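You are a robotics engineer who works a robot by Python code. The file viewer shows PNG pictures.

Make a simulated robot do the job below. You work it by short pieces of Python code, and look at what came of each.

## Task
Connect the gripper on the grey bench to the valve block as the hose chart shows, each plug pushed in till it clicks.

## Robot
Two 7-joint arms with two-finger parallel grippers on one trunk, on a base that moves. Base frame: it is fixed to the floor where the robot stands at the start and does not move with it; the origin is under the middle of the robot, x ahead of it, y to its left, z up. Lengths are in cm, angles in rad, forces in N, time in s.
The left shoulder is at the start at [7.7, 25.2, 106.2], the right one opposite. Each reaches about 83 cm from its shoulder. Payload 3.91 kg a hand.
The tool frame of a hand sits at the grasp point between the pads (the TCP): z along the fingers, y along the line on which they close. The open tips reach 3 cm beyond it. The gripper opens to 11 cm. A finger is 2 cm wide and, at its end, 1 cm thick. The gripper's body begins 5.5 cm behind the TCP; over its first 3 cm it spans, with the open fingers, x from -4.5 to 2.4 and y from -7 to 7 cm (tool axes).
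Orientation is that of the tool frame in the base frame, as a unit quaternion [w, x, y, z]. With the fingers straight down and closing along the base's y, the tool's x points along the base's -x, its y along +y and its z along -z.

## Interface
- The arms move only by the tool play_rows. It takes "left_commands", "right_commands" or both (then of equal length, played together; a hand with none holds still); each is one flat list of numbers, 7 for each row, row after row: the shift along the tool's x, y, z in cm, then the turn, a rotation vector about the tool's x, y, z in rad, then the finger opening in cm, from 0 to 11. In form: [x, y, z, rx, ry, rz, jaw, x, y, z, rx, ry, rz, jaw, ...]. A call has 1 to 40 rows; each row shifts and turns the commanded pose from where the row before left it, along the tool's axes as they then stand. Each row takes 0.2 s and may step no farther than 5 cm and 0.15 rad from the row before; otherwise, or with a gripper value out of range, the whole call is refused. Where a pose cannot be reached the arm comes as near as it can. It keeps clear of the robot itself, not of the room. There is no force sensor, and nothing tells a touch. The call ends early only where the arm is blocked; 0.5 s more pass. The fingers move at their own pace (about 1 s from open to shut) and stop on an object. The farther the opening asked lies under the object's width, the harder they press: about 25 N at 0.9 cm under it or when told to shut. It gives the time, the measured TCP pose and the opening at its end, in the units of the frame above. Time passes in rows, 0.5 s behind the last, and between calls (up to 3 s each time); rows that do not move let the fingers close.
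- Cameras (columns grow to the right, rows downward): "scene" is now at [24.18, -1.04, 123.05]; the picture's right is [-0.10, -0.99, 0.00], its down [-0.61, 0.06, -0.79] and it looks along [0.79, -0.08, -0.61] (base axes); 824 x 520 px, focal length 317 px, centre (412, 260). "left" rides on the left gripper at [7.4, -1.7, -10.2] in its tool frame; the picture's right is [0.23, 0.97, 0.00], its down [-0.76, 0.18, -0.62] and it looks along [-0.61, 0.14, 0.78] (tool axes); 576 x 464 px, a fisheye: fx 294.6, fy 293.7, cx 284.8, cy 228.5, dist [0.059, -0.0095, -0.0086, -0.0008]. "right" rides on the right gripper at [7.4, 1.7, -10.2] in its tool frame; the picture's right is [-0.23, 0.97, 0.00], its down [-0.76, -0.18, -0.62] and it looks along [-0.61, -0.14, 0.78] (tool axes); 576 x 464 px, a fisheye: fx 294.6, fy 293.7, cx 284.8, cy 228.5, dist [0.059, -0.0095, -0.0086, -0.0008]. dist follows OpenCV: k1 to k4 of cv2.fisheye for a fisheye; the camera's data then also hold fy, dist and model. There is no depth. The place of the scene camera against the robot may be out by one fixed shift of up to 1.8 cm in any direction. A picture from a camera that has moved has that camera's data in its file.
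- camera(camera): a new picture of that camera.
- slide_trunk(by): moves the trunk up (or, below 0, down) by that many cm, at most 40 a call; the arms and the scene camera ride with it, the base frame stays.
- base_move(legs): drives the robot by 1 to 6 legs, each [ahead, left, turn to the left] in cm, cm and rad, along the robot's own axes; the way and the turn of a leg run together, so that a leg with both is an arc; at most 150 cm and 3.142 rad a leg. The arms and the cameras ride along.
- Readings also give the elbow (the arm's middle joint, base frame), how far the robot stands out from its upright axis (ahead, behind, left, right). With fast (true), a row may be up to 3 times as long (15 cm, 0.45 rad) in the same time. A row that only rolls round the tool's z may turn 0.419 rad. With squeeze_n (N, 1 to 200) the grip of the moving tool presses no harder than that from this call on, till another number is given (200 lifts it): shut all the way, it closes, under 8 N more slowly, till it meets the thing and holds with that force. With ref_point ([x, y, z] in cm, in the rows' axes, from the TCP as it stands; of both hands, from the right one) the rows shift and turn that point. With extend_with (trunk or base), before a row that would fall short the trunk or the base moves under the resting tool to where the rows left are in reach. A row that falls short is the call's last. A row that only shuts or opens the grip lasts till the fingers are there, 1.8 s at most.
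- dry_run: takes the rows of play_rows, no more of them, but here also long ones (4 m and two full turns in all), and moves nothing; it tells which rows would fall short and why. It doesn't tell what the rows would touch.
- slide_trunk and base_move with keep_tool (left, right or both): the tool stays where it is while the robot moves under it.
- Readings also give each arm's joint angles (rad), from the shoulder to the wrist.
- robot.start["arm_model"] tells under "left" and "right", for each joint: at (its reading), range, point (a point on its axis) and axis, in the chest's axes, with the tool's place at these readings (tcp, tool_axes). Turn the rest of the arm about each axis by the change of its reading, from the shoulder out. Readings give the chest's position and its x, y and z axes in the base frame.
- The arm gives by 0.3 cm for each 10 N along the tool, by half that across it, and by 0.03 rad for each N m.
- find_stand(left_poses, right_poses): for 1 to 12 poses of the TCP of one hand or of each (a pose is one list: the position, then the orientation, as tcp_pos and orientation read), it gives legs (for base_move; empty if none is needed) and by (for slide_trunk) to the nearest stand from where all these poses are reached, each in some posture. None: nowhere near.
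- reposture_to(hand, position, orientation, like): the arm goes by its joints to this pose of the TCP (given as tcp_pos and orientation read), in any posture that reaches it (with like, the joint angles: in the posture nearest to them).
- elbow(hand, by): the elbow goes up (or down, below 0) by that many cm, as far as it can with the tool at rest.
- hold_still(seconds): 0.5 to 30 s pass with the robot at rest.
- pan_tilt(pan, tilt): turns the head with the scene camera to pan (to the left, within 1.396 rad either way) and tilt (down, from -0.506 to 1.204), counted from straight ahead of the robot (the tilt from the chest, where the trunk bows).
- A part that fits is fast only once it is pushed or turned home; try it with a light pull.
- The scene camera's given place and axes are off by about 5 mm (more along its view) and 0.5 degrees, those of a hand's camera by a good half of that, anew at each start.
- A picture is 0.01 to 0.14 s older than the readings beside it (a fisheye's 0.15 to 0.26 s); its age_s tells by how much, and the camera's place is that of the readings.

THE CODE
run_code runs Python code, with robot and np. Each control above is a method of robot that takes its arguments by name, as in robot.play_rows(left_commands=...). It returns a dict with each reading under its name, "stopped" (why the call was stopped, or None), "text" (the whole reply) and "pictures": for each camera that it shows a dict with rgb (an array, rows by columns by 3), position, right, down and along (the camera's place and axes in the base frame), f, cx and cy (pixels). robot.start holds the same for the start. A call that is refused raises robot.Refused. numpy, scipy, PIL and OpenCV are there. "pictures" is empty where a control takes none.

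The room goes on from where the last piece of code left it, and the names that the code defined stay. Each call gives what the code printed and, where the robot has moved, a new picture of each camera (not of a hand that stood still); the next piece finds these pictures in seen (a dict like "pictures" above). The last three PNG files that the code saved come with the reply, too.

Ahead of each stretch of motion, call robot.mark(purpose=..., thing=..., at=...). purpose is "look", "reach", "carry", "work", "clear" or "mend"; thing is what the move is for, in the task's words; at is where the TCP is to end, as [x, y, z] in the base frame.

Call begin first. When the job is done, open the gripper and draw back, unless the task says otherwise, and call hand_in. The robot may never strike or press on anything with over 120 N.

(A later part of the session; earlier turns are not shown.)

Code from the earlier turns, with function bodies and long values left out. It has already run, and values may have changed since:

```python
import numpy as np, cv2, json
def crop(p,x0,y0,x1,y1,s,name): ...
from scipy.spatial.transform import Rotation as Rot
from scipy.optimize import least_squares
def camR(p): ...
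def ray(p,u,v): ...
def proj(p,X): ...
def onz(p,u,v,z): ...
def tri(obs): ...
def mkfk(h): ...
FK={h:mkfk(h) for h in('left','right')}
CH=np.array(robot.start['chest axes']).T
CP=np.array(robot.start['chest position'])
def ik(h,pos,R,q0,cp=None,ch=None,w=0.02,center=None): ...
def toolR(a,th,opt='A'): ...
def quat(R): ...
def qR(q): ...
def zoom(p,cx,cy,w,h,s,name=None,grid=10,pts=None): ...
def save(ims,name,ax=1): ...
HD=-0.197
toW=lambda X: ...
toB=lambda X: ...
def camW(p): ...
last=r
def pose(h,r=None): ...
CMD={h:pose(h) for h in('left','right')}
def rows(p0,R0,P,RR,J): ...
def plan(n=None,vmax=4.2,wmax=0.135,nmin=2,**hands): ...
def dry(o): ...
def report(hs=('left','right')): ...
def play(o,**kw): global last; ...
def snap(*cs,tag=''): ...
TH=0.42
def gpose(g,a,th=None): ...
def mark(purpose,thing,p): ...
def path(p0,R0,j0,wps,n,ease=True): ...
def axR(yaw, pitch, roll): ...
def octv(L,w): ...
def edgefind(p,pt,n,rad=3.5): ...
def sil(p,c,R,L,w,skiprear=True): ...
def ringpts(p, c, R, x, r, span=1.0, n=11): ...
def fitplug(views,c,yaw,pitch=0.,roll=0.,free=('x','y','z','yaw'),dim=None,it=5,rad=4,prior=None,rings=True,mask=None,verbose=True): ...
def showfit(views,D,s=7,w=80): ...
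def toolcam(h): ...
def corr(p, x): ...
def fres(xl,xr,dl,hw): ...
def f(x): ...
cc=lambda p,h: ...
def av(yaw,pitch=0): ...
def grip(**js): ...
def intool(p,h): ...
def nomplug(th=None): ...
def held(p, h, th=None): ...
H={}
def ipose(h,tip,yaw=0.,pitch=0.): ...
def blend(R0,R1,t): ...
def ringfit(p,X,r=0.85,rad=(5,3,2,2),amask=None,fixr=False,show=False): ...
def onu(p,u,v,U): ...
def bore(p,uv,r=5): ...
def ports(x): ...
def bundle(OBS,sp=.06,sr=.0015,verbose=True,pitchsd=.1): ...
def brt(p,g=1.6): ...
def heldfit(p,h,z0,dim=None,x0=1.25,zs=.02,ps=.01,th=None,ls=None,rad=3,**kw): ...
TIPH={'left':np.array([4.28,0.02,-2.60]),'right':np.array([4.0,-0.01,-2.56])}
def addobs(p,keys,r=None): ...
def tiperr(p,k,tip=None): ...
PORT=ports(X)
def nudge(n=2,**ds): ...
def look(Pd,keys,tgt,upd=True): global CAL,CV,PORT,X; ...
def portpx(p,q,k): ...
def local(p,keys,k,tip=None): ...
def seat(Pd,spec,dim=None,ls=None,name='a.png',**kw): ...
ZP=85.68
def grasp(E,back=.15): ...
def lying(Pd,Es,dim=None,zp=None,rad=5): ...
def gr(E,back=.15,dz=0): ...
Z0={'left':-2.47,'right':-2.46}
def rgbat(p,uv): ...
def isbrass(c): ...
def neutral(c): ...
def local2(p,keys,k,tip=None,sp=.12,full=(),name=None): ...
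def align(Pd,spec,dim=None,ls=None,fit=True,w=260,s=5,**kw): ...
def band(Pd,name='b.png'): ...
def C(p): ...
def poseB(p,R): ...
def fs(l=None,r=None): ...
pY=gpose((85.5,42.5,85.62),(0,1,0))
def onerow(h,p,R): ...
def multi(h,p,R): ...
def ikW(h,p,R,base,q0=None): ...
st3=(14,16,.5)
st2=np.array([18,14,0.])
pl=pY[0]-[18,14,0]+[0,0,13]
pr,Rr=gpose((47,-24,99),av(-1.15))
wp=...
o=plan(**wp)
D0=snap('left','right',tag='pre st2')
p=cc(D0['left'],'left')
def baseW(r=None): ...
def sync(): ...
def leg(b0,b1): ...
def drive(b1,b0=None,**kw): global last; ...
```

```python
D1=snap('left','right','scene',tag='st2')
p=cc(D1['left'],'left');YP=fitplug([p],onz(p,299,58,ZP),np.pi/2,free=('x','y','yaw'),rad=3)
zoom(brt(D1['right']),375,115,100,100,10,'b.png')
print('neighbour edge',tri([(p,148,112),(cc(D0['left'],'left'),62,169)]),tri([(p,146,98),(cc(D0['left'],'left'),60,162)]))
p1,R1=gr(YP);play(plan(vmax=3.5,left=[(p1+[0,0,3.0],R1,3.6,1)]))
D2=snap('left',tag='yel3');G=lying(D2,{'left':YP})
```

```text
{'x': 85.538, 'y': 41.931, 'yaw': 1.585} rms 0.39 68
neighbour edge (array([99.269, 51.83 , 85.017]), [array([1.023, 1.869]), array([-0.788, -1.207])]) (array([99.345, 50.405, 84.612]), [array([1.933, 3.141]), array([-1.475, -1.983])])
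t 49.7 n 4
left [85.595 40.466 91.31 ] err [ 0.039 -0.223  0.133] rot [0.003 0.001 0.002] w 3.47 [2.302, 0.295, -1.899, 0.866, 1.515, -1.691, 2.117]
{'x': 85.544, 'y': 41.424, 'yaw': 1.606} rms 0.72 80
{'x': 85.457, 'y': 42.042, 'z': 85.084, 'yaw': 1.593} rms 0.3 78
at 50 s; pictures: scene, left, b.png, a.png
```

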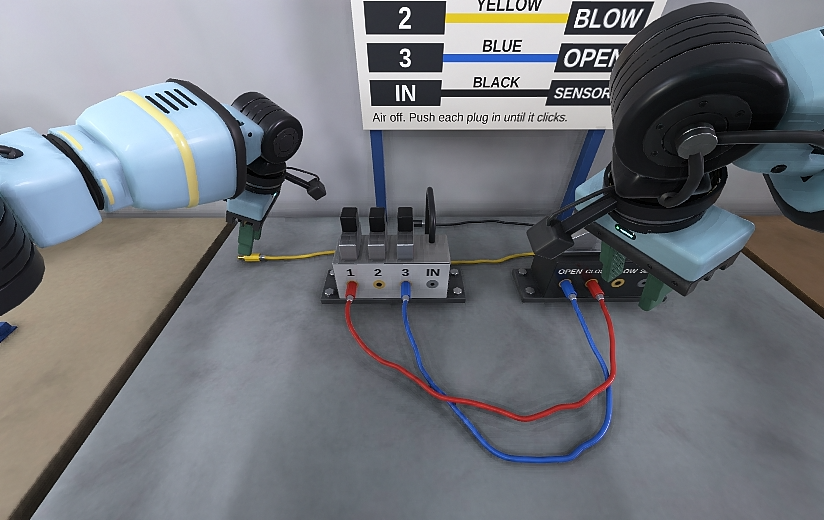

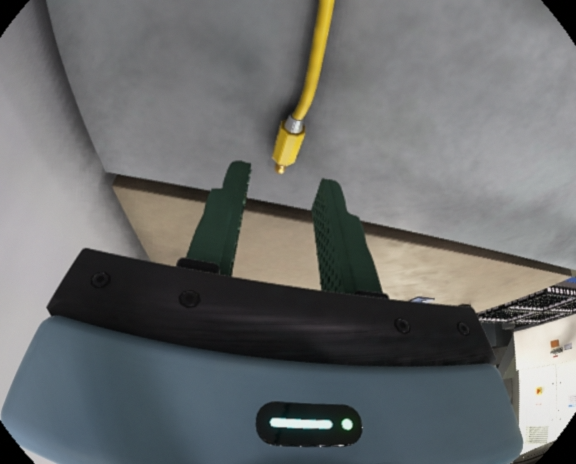

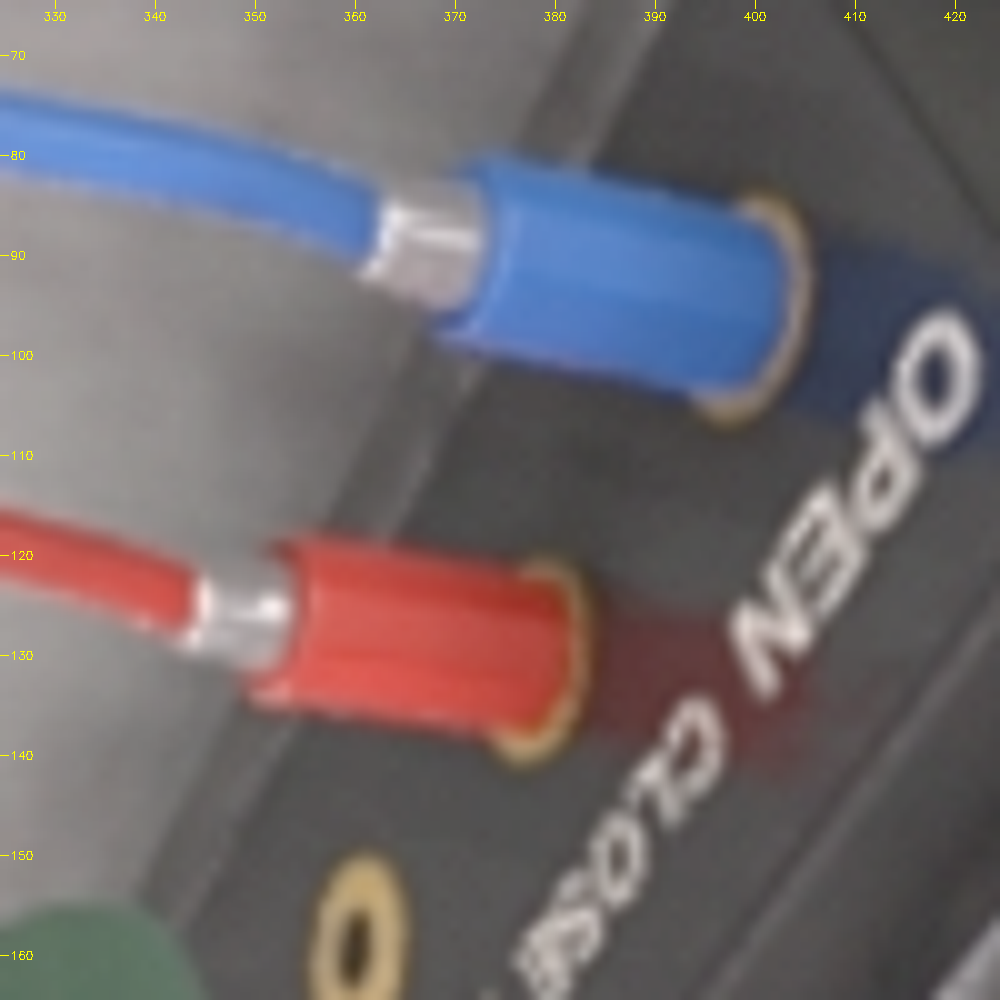

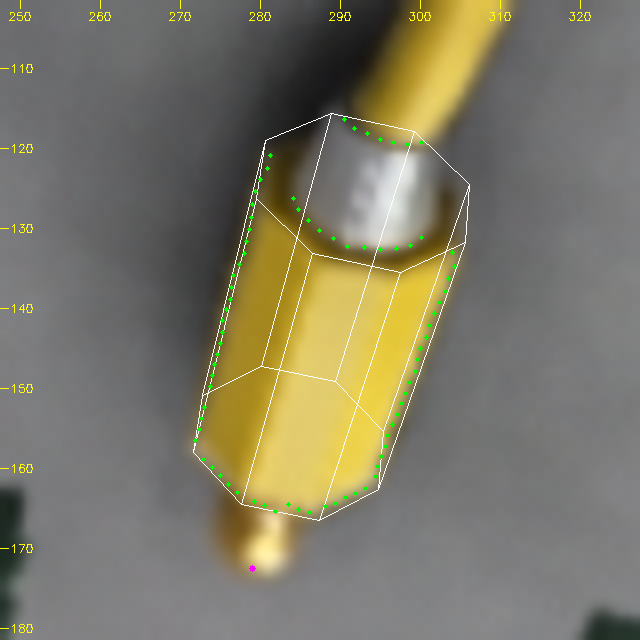

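```python
R1=toolR(av(1.595),TH)
play(plan(n=3,left=[(CMD['left'][0]+[-.06,-.12,-3.2],R1,2.8,1)]))
grip(left=0)
D3=snap('left',tag='yel shut')
Z0['left']=-2.5
H['left']=heldfit(D3['left'],'left',Z0['left']);TIPH['left']=H['left']['tip'];save([H['left']['im']],'a.png')
```

```text
t 50.7 n 3
left [85.344 40.345 88.04 ] err [-0.152 -0.225  0.063] rot [ 0.004 -0.     0.   ] w 2.75 [2.25, 0.295, -1.895, 0.869, 1.492, -1.656, 2.149]
t 51.5 n 1
left [85.336 40.333 88.04 ] err [-0.16  -0.236  0.063] rot [ 0.004 -0.     0.   ] w 1.28 [2.25, 0.295, -1.895, 0.869, 1.492, -1.656, 2.149]
{'x': 1.591, 'y': -0.006, 'z': -2.501, 'yaw': -0.001, 'pitch': 0.001, 'roll': 0.0} rms 0.52 50
   tip [ 4.486 -0.007 -2.496] [271.115 219.72 ]
at 52 s; pictures: scene, left, a.png
```

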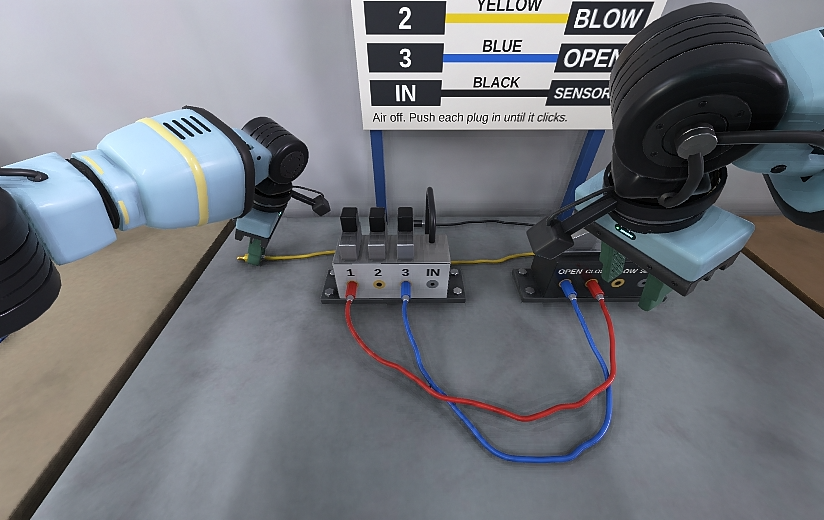

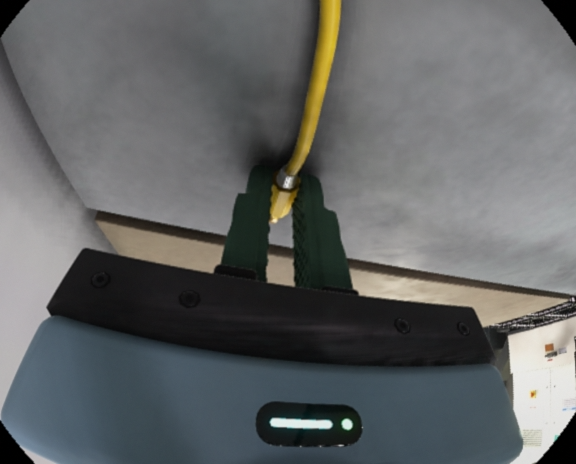

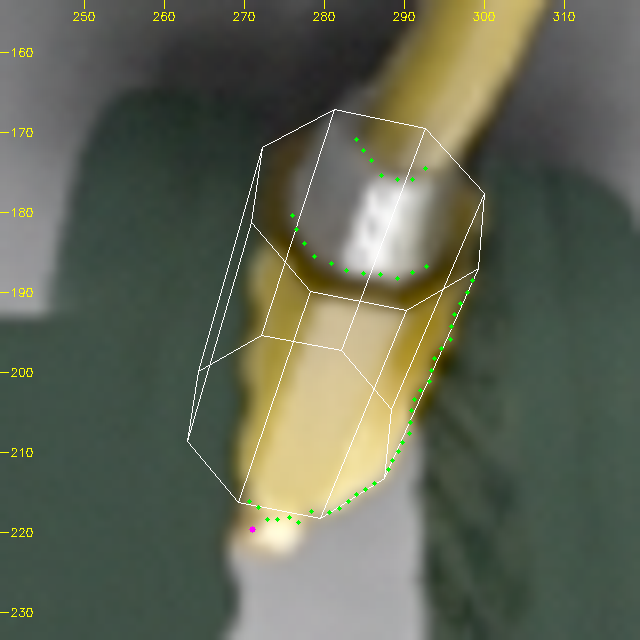

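```python
Z0['left']=-2.47
pa=gpose((83.5,51,92),av(1.62,.05));pb=gpose((77,62,97),av(1.66,.1));pc=gpose((66,68,99),av(1.75,.12))
wp={'left':[(*pa,0,1),(*pb,0,1.2),(*pc,0,1.2)]}
o=plan(vmax=3.2,**wp);dry(o)
print(ikW('left',*pc,(14,16,.5)))
```

```text
17 rows: every row is in reach
(np.float64(0.0), array([ 2.42,  0.07, -1.86,  0.69,  1.43, -1.76,  1.77]), 'elbow', array([ 37.,  57., 115.]), 'wrist', array([ 68.,  57., 118.]))
at 52 s; pictures: scene
```

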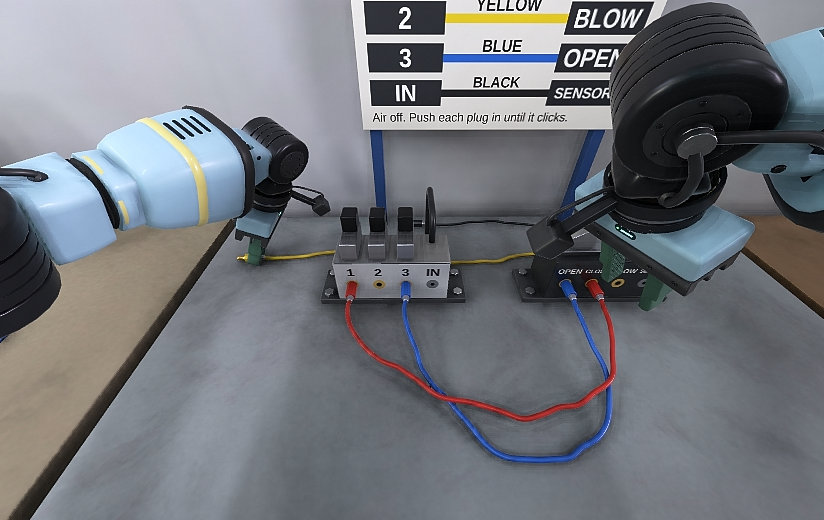

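```python
mark("carry","yellow hose, drawn out from behind the valve block",pc[0])
play(o)
```

```text
t 55.4 n 17
left [ 66.11   66.414 101.51 ] err [-0.147 -0.169  0.108] rot [-0.007 -0.004 -0.004] w 1.28 [2.749, 1.15, -2.023, 1.663, 1.363, -1.967, 2.108]
at 55 s; pictures: scene, left
```

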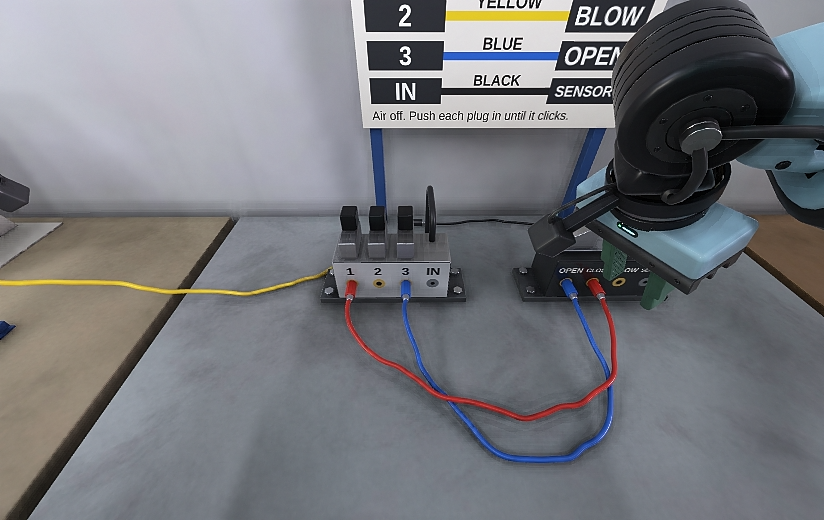

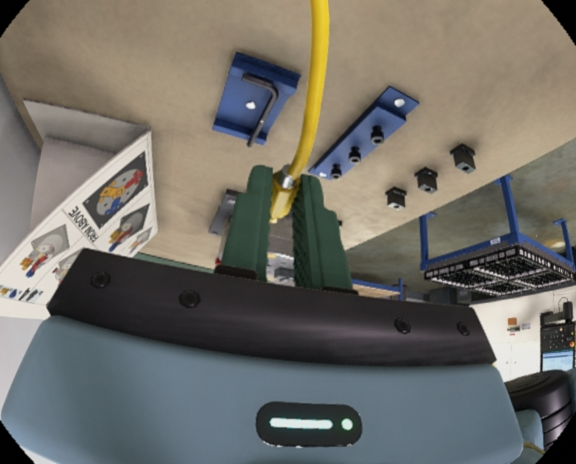

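```python
D4=snap('left','scene',tag='yel out');p=cc(D4['left'],'left')
print([onz(p,*x,85).round(1) for x in[(463,158),(427,180),(396,197),(418,100),(390,86),(238,52),(300,75),(25,102),(150,127),(500,178)]])
print(last['chest position'],last['trunk travel left (down, up)'],pose('right'),CMD['right'])
st3=(14,17,.5)
for g in((33,69,101),(36,66,104)):print(ikW('left',*gpose(g,av(2.05,.2)),st3))
for g,y in(((72,36,85.6),-.7),((76,33,85.6),-.8),((68,39,85.6),-.7)):print(g,ikW('right',*gpose(g,av(y)),st3))
```

```text
[array([43.3, 72.2, 85. ]), array([43.2, 78.5, 85. ]), array([43.4, 84.7, 85. ]), array([54.1, 68.7, 85. ]), array([57.3, 68.8, 85. ]), array([70.5, 71.8, 85. ]), array([64.7, 71.9, 85. ]), array([97.2, 87. , 85. ]), array([78.3, 86.3, 85. ]), array([35.5, 71.7, 85. ])]
[49.43, 23.52, 107.12] [-32.6, 18.9] (array([ 64.197,  -9.121, 101.42 ]), array([[-0.369,  0.915,  0.166],
       [ 0.835,  0.404, -0.373],
       [-0.408,  0.001, -0.913]])) (array([ 64.207,  -9.119, 101.39 ]), array([[-0.369,  0.915,  0.166],
       [ 0.835,  0.404, -0.373],
       [-0.408,  0.001, -0.913]]))
(np.float64(0.0), array([ 2.89,  0.91, -2.05,  2.15,  1.71, -2.01,  2.59]), 'elbow', array([ 12.,  73., 121.]), 'wrist', array([ 39.,  58., 119.]))
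(np.float64(0.0), array([ 2.92,  0.77, -2.02,  2.05,  1.82, -2.01,  2.62]), 'elbow', array([ 15.,  71., 124.]), 'wrist', array([ 42.,  55., 122.]))
(72, 36, 85.6) (np.float64(0.0), array([ 2.31,  0.19, -1.86,  1.34, -1.65,  1.65, -0.82]), 'elbow', array([ 63.,  11., 111.]), 'wrist', array([ 65.,  42., 106.]))
(76, 33, 85.6) (np.float64(0.0), array([ 2.3 ,  0.25, -1.87,  1.27, -1.65,  1.65, -0.84]), 'elbow', array([ 64.,   9., 111.]), 'wrist', array([ 70.,  39., 106.]))
(68, 39, 85.6) (np.float64(0.0), array([ 2.3 ,  0.09, -1.84,  1.33, -1.63,  1.68, -0.74]), 'elbow', array([ 62.,  14., 111.]), 'wrist', array([ 61.,  45., 106.]))
at 55 s; pictures: none, as the robot has not moved
```

```python
mark("reach","yellow hose, far plug",(72,36,88))
drive(st3,keep_tool='left')
```

```text
[-2.909955954550593, 3.963307356651749, 0.505] None t 60.1 base [13.943 17.202  0.51 ] chest [ 18.949  19.914 107.44 ]
left [ 65.708  66.895 101.36 ] err [0. 0. 0.] rot [0. 0. 0.] w 1.28 [2.421, 0.059, -1.866, 0.703, 1.44, -1.759, 1.796]
right [ 65.783  19.87  101.42 ] err [0. 0. 0.] rot [0. 0. 0.] w 3.59 [2.618, 0.702, -1.756, 2.021, -1.466, 1.85, -0.75]
at 60 s; pictures: scene, right, left
```

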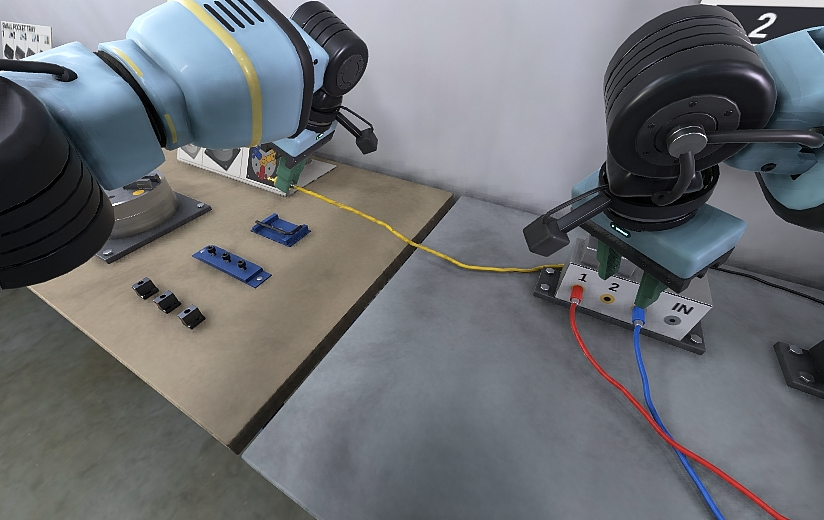

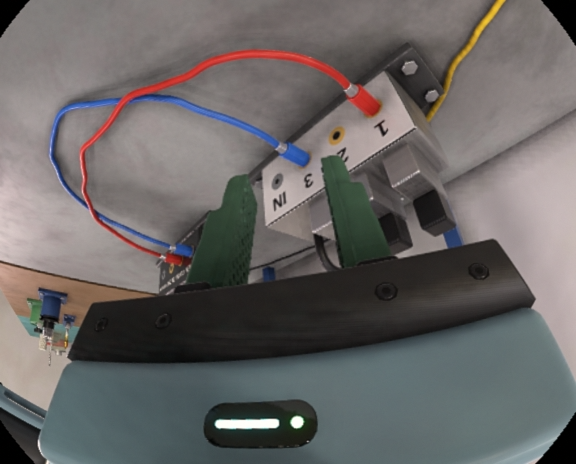

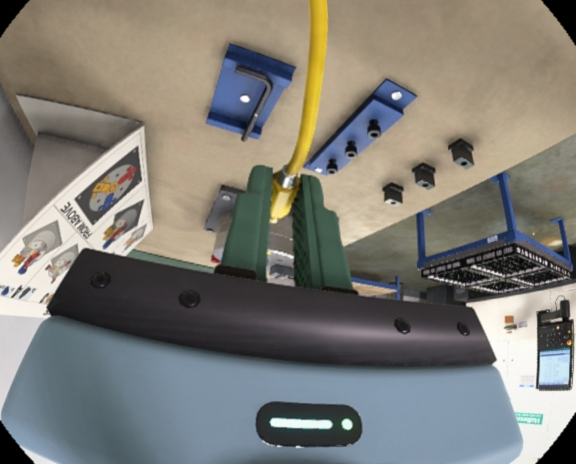

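```python
pl=gpose((43,67,100),av(1.98,.17));pr=gpose((69,31,98),av(-.7))
o=plan(vmax=3.2,left=[(*pl,0,1)],right=[(*pr,3.6,1)]);dry(o);play(o)
```

```text
9 rows: every row is in reach
t 62.5 n 9
left [ 43.742  65.621 102.38 ] err [0.122 0.05  0.053] rot [-0.     0.006  0.001] w 1.28 [2.679, 0.656, -1.911, 1.834, 1.649, -1.969, 2.505]
right [ 68.161  31.612 100.35 ] err [ 0.034 -0.123 -0.207] rot [-0.002  0.     0.004] w 3.59 [2.574, 0.339, -1.829, 1.574, -1.45, 1.778, -0.792]
at 63 s; pictures: scene, right, left
```

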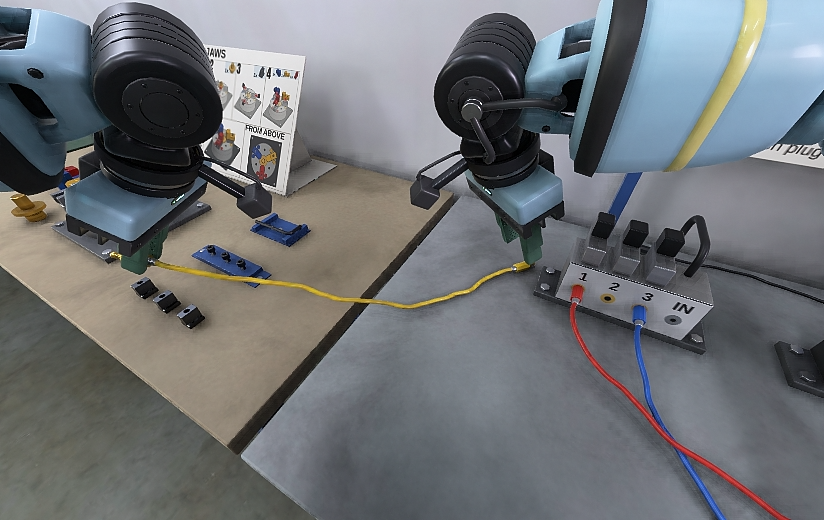

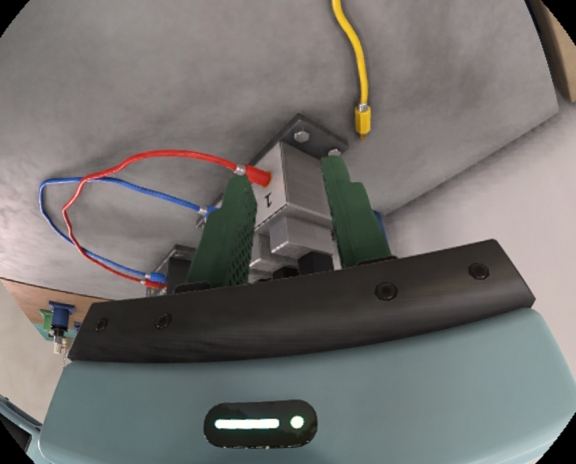

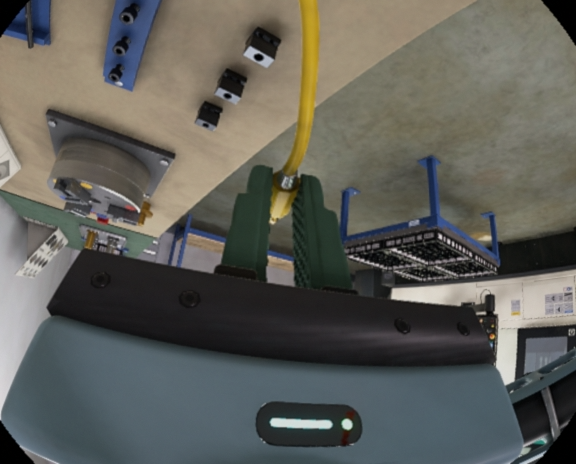

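```python
D5=snap('right','scene',tag='Q');p=cc(D5['right'],'right')
a,b=onz(p,362.5,107,ZP),onz(p,362.5,133,ZP);print(a,b,np.arctan2(*(b-a)[1::-1]))
print([onz(p,*x,85.3).round(1) for x in[(363,80),(355,42),(338,10)]], 'plate',onz(p,300,114,86),onz(p,348,143,86))
pl=gpose((31,68,101),av(2.08,.2))
print(ikW('left',*pl,baseW()))
o=plan(vmax=3.0,left=[(*pl,0,1)]);dry(o)
```

```text
[78.765 31.926 85.68 ] [81.417 29.673 85.68 ] -0.7043411152631968
[array([76.8, 33.9, 85.3]), array([73.5, 35.9, 85.3]), array([70.5, 37. , 85.3])] plate [74.388 28.018 86.   ] [80.962 27.946 86.   ]
(np.float64(0.0), array([ 2.93,  0.92, -2.07,  2.2 ,  1.77, -2.01,  2.66]), 'elbow', array([ 11.,  73., 121.]), 'wrist', array([ 37.,  57., 119.]))
6 rows: every row is in reach
at 63 s; pictures: scene
```

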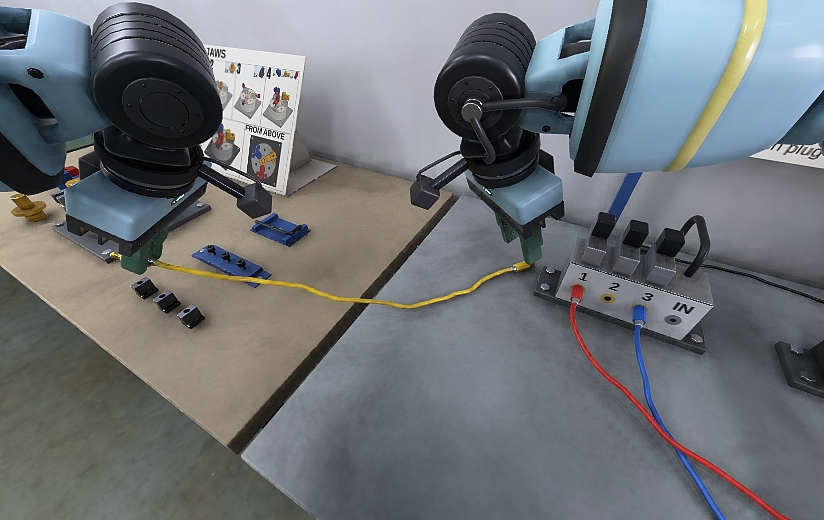

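```python
pr=gpose((71.6,37.2,93.5),av(-.66))
o=plan(vmax=3.0,left=[(*pl,0,1)],right=[(*pr,3.6,1)]);play(o)
```

```text
t 64.2 n 6
left [ 31.864  66.432 103.42 ] err [ 0.071 -0.148  0.141] rot [-0.     0.004 -0.003] w 1.28 [2.918, 0.913, -2.061, 2.189, 1.759, -2.012, 2.653]
right [70.662 37.73  96.04 ] err [-0.036 -0.17  -0.017] rot [-0.004 -0.002  0.002] w 3.59 [2.457, 0.162, -1.862, 1.295, -1.527, 1.703, -0.915]
at 64 s; pictures: scene, right, left
```

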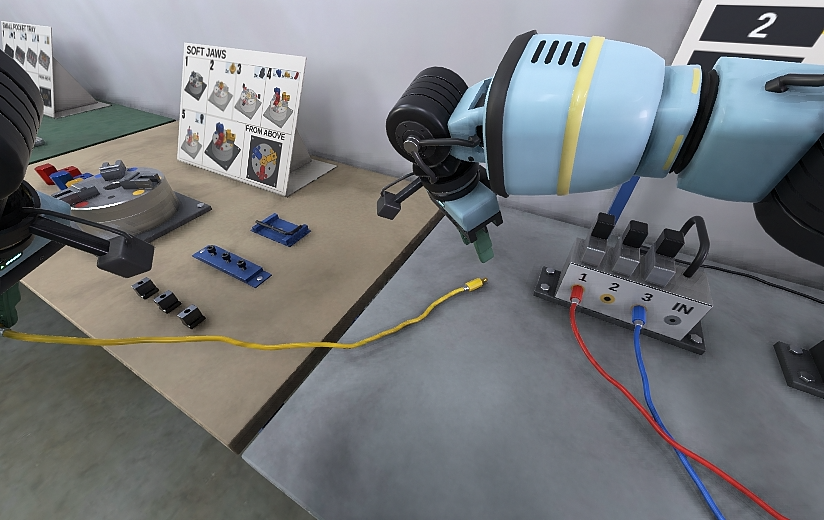

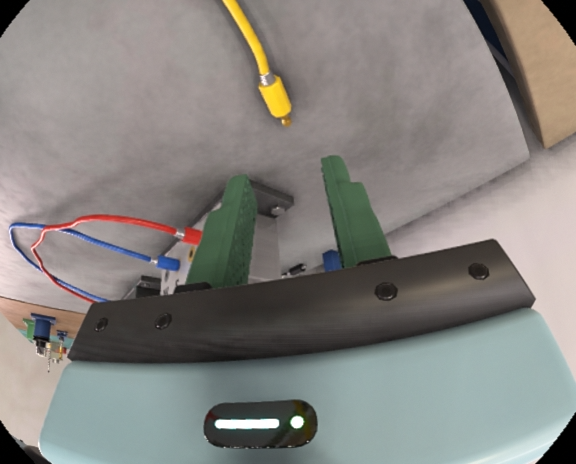

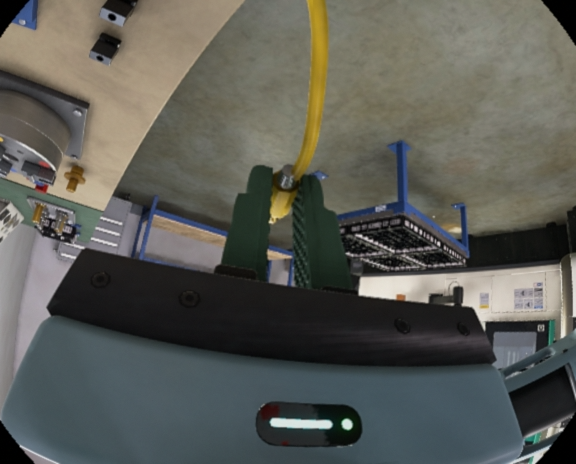

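```python
D6=snap('right','left',tag='Q8');p=cc(D6['right'],'right')
a,b=onz(p,269,82,ZP),onz(p,282,111,ZP);y0=np.arctan2(*(b-a)[1::-1]);print(a,b,y0)
G=lying(D6,{'right':dict(c=(a+b)/2,yaw=y0)},rad=4)
E=fitplug([p],G['right']['c'],G['right']['yaw'],free=('x','y','yaw','pitch','roll'),rad=2)
zoom(brt(D6['left']),290,180,70,100,8,'b.png')
```

```text
[70.674 37.551 85.68 ] [72.933 36.137 85.68 ] -0.5592106927265592
{'x': 71.685, 'y': 36.897, 'yaw': -0.566} rms 0.44 76
{'x': 71.682, 'y': 36.9, 'z': 85.686, 'yaw': -0.566} rms 0.44 76
{'x': 71.68, 'y': 36.894, 'yaw': -0.57, 'pitch': -0.033, 'roll': 0.152} rms 0.35 74
at 64 s; pictures: a.png, b.png
```

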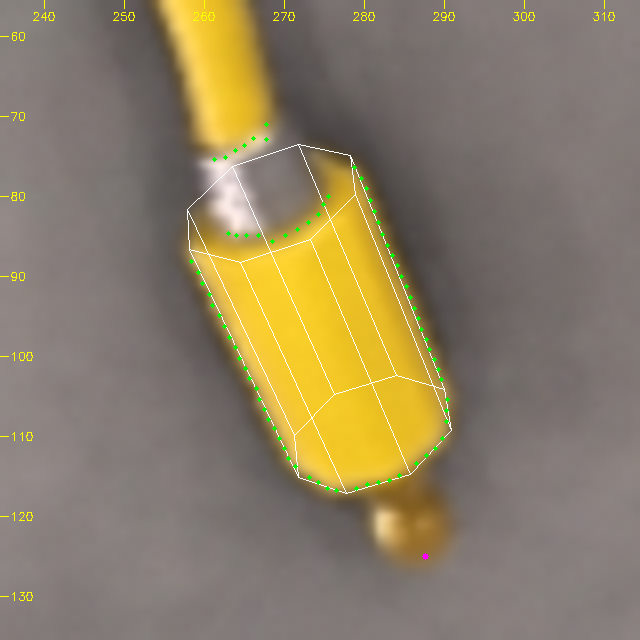

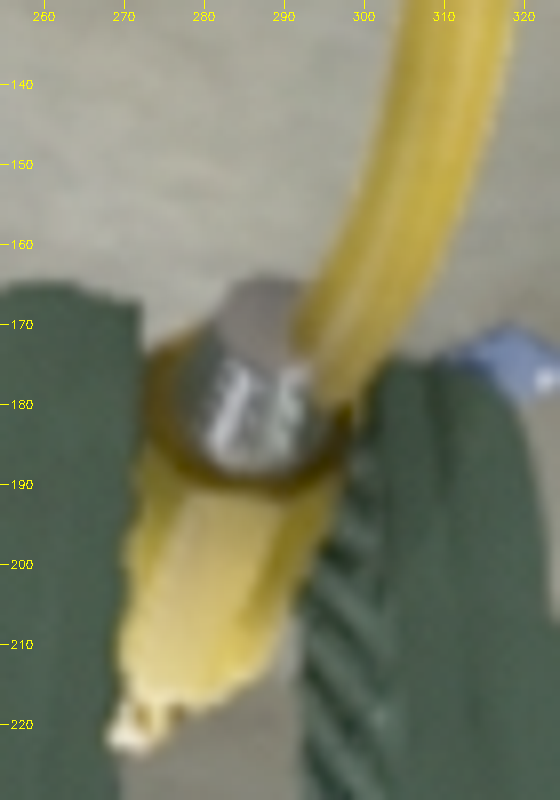

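```python
p1,R1=gr(G['right'],back=.2,dz=-.03)
play(plan(vmax=2.2,right=[(p1+[0,0,3],R1,3.4,1),(p1,R1,2.9,.8)]))
grip(right=0)
D7=snap('right',tag='Q shut')
Z0['right']=-2.48
H['right']=heldfit(D7['right'],'right',Z0['right'],ps=.03);TIPH['right']=H['right']['tip'];save([H['right']['im']],'a.png')
```

```text
t 65.8 n 5
right [70.693 37.42  88.09 ] err [ 0.099 -0.169 -0.057] rot [ 0.002  0.    -0.004] w 3.02 [2.344, 0.19, -1.916, 1.381, -1.637, 1.574, -0.902]
t 66.4 n 1
right [70.63  37.428 88.27 ] err [ 0.036 -0.161  0.123] rot [0.001 0.001 0.005] w 1.32 [2.346, 0.192, -1.916, 1.382, -1.639, 1.571, -0.909]
{'x': 1.23, 'y': 0.002, 'z': -2.481, 'yaw': -0.001, 'pitch': 0.012, 'roll': 0.0} rms 0.44 52
   tip [ 4.125 -0.    -2.447] [297.827 214.667]
at 66 s; pictures: scene, right, a.png
```

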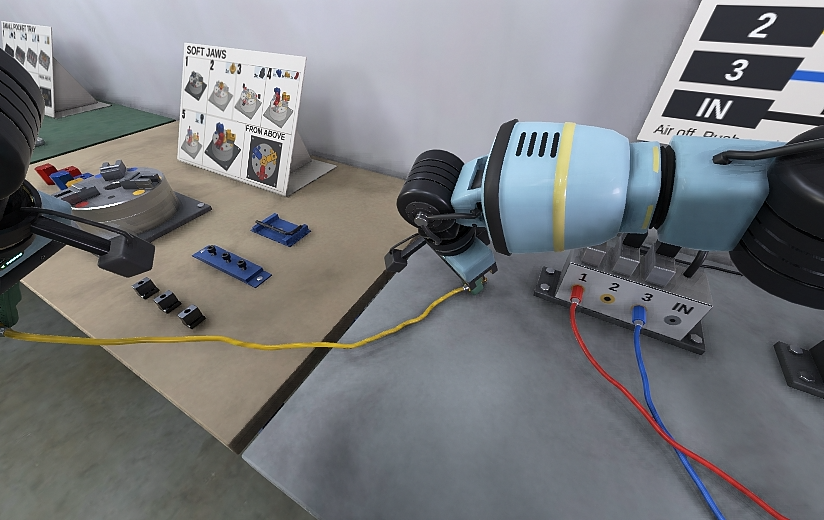

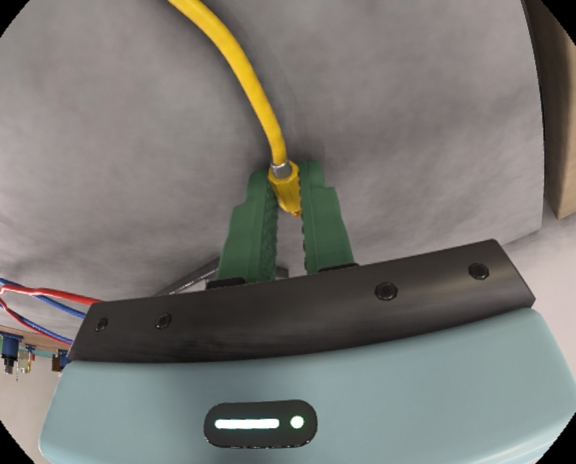

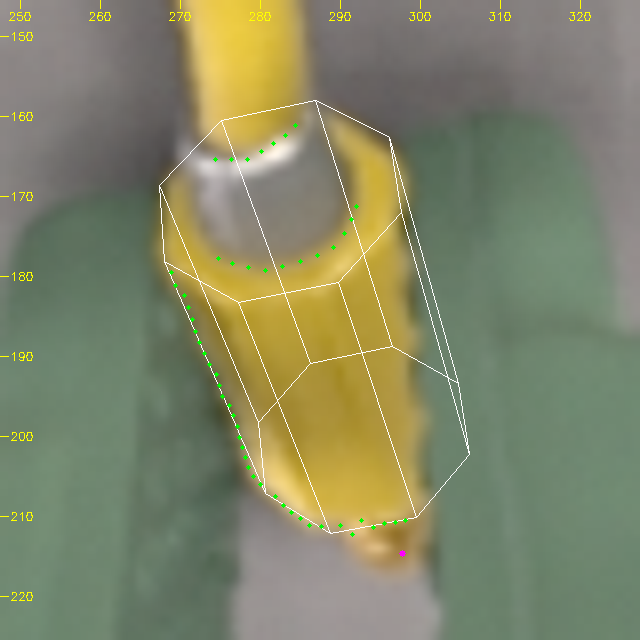

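```python
b=baseW();print(b)
def rel(b,x,y,z,yaw,pitch=0):
    c,s=np.cos(b[2]),np.sin(b[2]);return gpose((b[0]+c*x-s*y,b[1]+s*x+c*y,z),av(yaw+b[2],pitch))
pl=rel(b,51,18.1,109,0);pr=rel(b,51,-17.9,109,0)
l0,Rl0=CMD['left'];r0,Rr0=CMD['right']
wp={'left':[(l0+[2,-1.2,1.5],blend(Rl0,pl[1],.12),0,.25),(*pl,0,1)],'right':[(r0+[-1.5,0.3,7],blend(Rr0,pr[1],.1),0,.25),(*pr,0,1)]}
o=plan(**wp);dry(o)
P_={h:path(*CMD[h],0,wp[h],len(o[h]))[0] for h in wp};print(np.linalg.norm(P_['left']-P_['right'],axis=1))
```

```text
[13.941 17.212  0.51 ]
17 rows: every row is in reach
[49.879 48.774 47.504 46.146 44.756 43.351 41.981 40.692 39.525 38.513 37.678 37.027 36.557 36.251 36.08  36.009 36.   ]
at 66 s; pictures: scene
```

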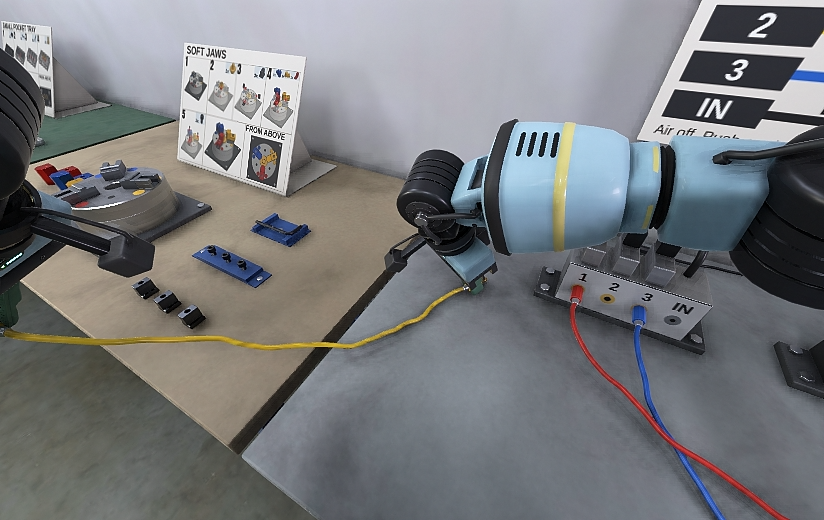

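```python
mark("carry","yellow hose to port 2 and BLOW",ipose('left',PORT['2'])[0])
play(o)
```

```text
t 70.3 n 17
left [ 48.542  57.207 111.51 ] err [-0.077 -0.14  -0.047] rot [-0.001  0.001 -0.001] w 1.28 [2.712, 0.738, -1.578, 1.913, 1.716, -1.628, 1.178]
right [ 66.149  26.061 111.63 ] err [-0.044  0.132  0.073] rot [ 0.003 -0.003 -0.003] w 1.33 [2.721, 0.723, -1.583, 1.901, -1.422, 1.623, -1.958]
at 70 s; pictures: scene, right, left
```

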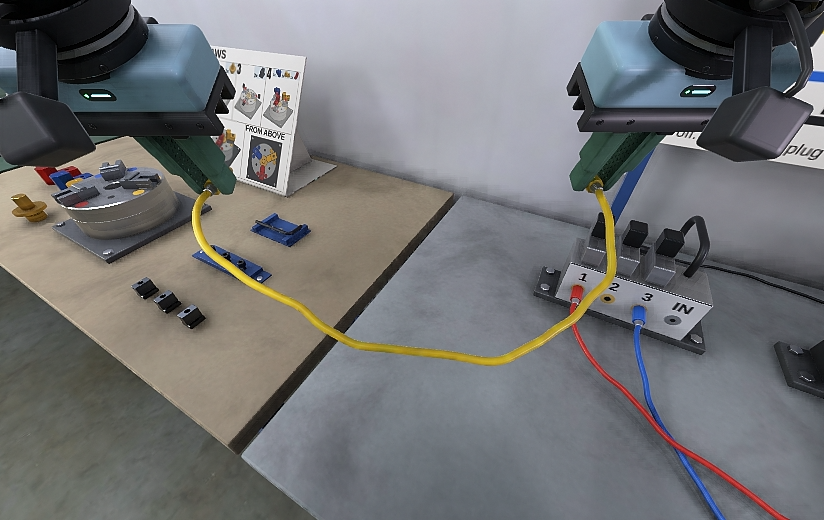

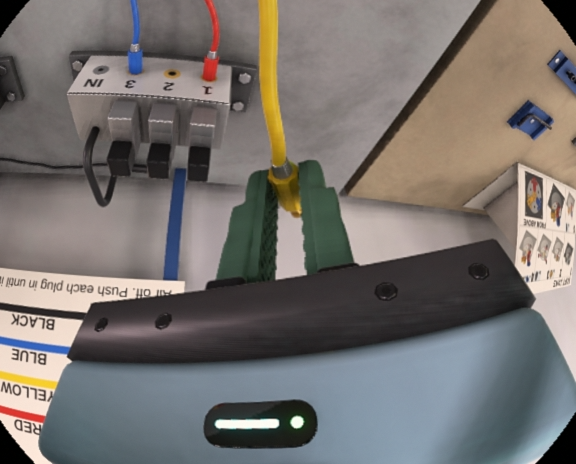

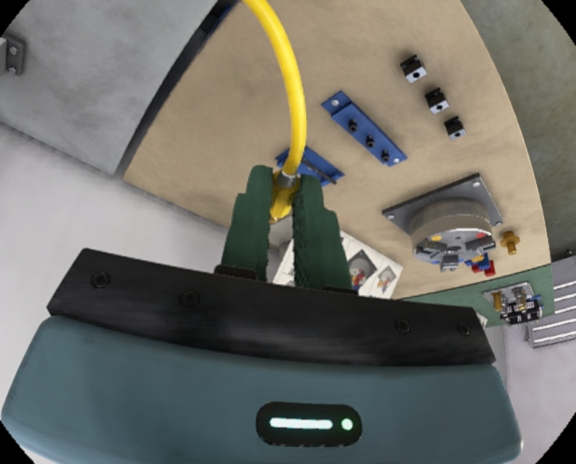

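```python
drive((12,0,0))
```

```text
[-6.276869026272139, -16.332409690759086, -0.51] None t 72.5 base [12.045 -0.675  0.003] chest [ 17.893  -0.65  107.34 ]
left [ 62.056  17.647 111.48 ] err [0. 0. 0.] rot [0. 0. 0.] w 1.28 [2.712, 0.74, -1.578, 1.911, 1.716, -1.628, 1.176]
right [ 62.075 -18.314 111.64 ] err [0. 0. 0.] rot [0. 0. 0.] w 1.33 [2.721, 0.721, -1.585, 1.899, -1.424, 1.623, -1.958]
at 72 s; pictures: scene, right, left
```

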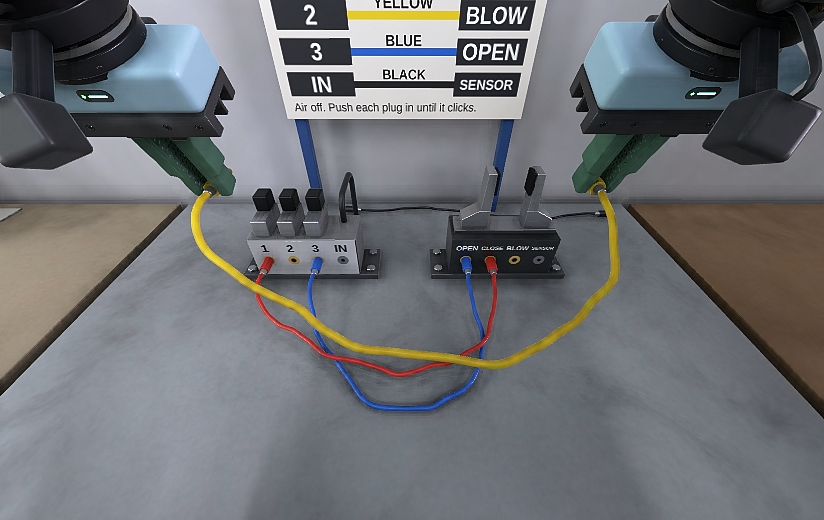

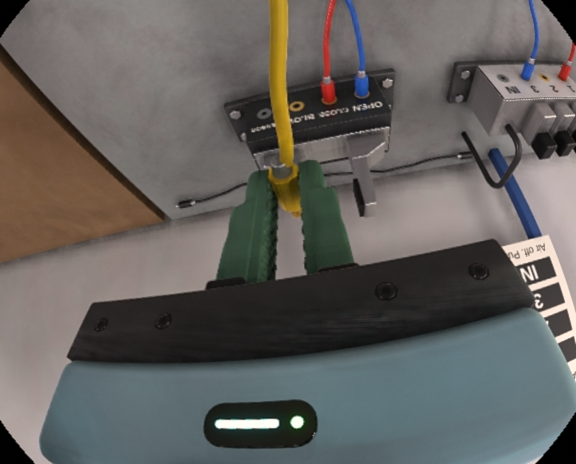

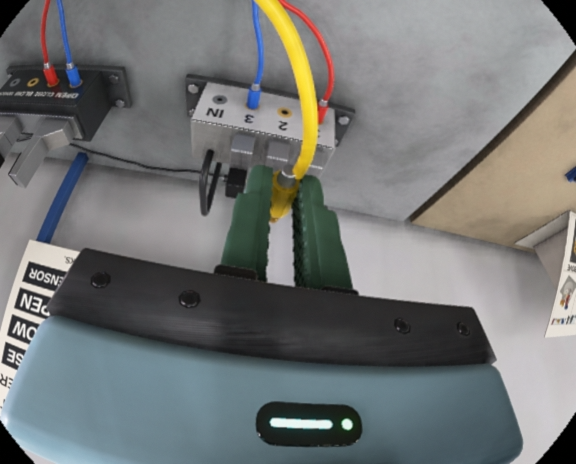

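```python
E1=snap('left','right',tag='yel hi')
PORT0={k:v.copy() for k,v in PORT.items()}
def relocate(Pd,guess):
    ob=[]
    for h in guess:
        q=cc(Pd[h],h)
        for k,uv in guess[h].items():
            b=bore(Pd[h],uv,2.5);ob.append((q,k,b));print(h,k,b,b-proj(q,PORT0[k]))
    cen=np.array([74.5,0,0])
    T=lambda x,P:Rot.from_rotvec([0,0,x[3]]).as_matrix()@(P-cen)+cen+x[:3]
    s=least_squares(lambda x:np.r_[np.concatenate([proj(q,T(x,PORT0[k]))-b for q,k,b in ob])/.6,x[2]/.1],np.zeros(4))
    print(s.x,s.fun*.6);return {k:T(s.x,v) for k,v in PORT0.items()},s.x[3]
PORT,BY=relocate(E1,{'left':{'IN':(219,100),'2':(284.5,112),'BLOW':(34,82)},'right':{'SENSOR':(264,113),'BLOW':(296,106),'IN':(503,78)}})
ims=[]
for h in('left','right'):
    H[h]=heldfit(E1[h],h,Z0[h],x0=H[h]['x'],rad=2,ps=.02);TIPH[h]=H[h]['tip'];ims.append(H[h]['im'])
save(ims,'a.png')
```

```text
left IN [219.337  99.053] [2.248 0.473]
left 2 [284.353 111.874] [2.28  0.256]
left BLOW [32.572 81.56 ] [0.982 0.86 ]
right SENSOR [263.646 113.014] [ 2.427 -0.805]
right BLOW [296.082 105.454] [ 2.534 -0.895]
right IN [502.628  77.568] [ 1.234 -1.029]
[-0.021  0.28  -0.008  0.002] [ 0.049 -0.353  0.073 -0.087  0.403 -0.865 -0.172  0.284 -0.239  0.384  0.43   0.713 -0.049]
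{'x': 1.514, 'y': -0.023, 'z': -2.471, 'yaw': -0.001, 'pitch': -0.01, 'roll': 0.001} rms 0.48 50
   tip [ 4.409 -0.025 -2.499] [271.04 219.03]
{'x': 1.219, 'y': -0.003, 'z': -2.481, 'yaw': -0.001, 'pitch': 0.0, 'roll': 0.001} rms 0.55 51
   tip [ 4.114 -0.005 -2.48 ] [297.657 214.104]
at 72 s; pictures: a.png
```

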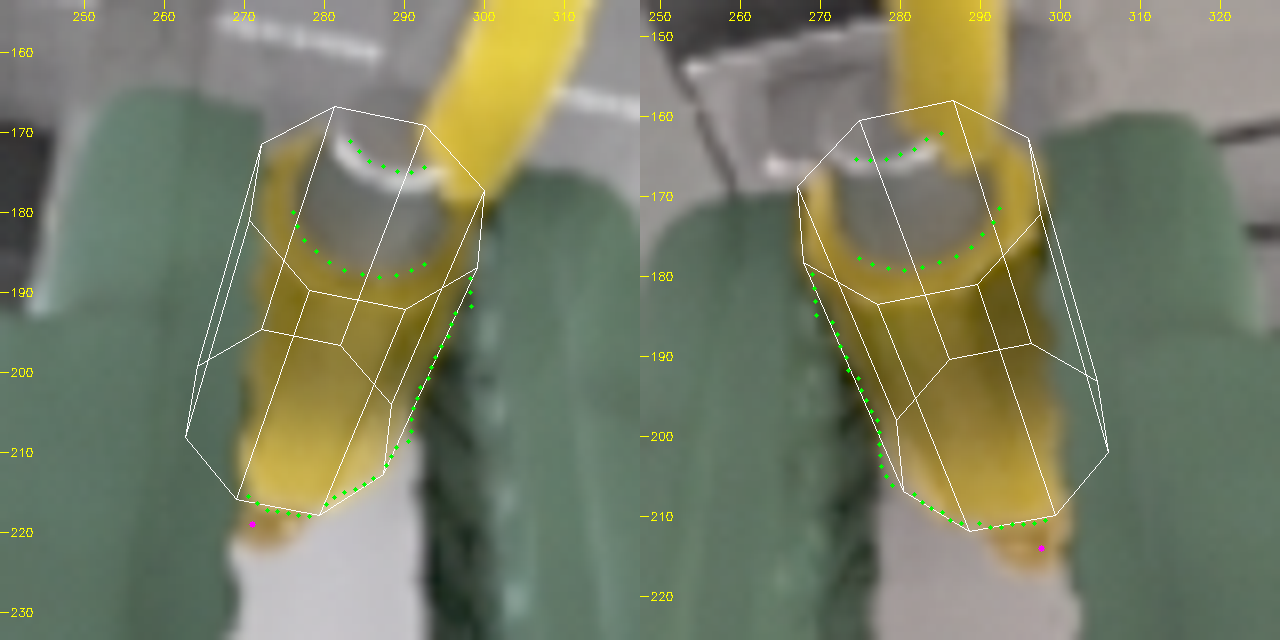

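```python
def settle(o,n=1):
    return {h:np.r_[x,np.tile(np.r_[np.zeros(6),x[-1,6]],(n,1))] for h,x in o.items()}
wp={}
for h,k in(('left','2'),('right','BLOW')):
    pa,R1=ipose(h,PORT[k]+[-3.6,-.1,2.5]);pb,_=ipose(h,PORT[k]+[-0.9,-.1,0])
    wp[h]=[(pa,R1,0,1),(pb,R1,0,.4)]
o=settle(plan(vmax=3.6,**wp));dry(o);play(o)
E2=snap('left','right',tag='yel .9')
SP=(('left',['1','2','3','IN'],'2'),('right',['OPEN','CLOSE','BLOW','SENSOR'],'BLOW'))
e=align(E2,SP,w=300,ps=.02)
```

```text
10 rows: every row is in reach
t 74.8 n 10
left [69.256 18.309 92.02 ] err [ 0.062 -0.005  0.004] rot [ 0.001 -0.001  0.002] w 1.28 [2.356, 0.74, -1.777, 1.894, 1.319, -1.304, 1.206]
right [ 69.673 -17.705  92.04 ] err [ 0.21  -0.057  0.036] rot [ 0.    -0.003 -0.004] w 1.33 [2.365, 0.672, -1.787, 1.855, -1.813, 1.299, -1.906]
{'x': 1.546, 'y': -0.014, 'z': -2.472, 'yaw': 0.001, 'pitch': -0.0, 'roll': 0.001} rms 0.42 50
   tip [ 4.441 -0.01  -2.473] [271.141 219.702]
   shift [0.045 0.348 0.014] rms 0.16 {'1': 0, '2': 13, '3': 9, 'IN': 48}
left 2 tip-port [-0.935  0.283 -0.037] axis [ 1.     0.003 -0.001]
{'x': 1.213, 'y': 0.003, 'z': -2.482, 'yaw': -0.001, 'pitch': 0.003, 'roll': 0.0} rms 0.48 51
   tip [ 4.108  0.001 -2.472] [297.749 214.146]
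   shift [0.171 0.187 0.009] rms 0.14 {'OPEN': 23, 'CLOSE': 8, 'BLOW': 18, 'SENSOR': 13}
right BLOW tip-port [-0.602  0.212  0.036] axis [ 1.    -0.004  0.003]
at 75 s; pictures: scene, right, left, a.png
```

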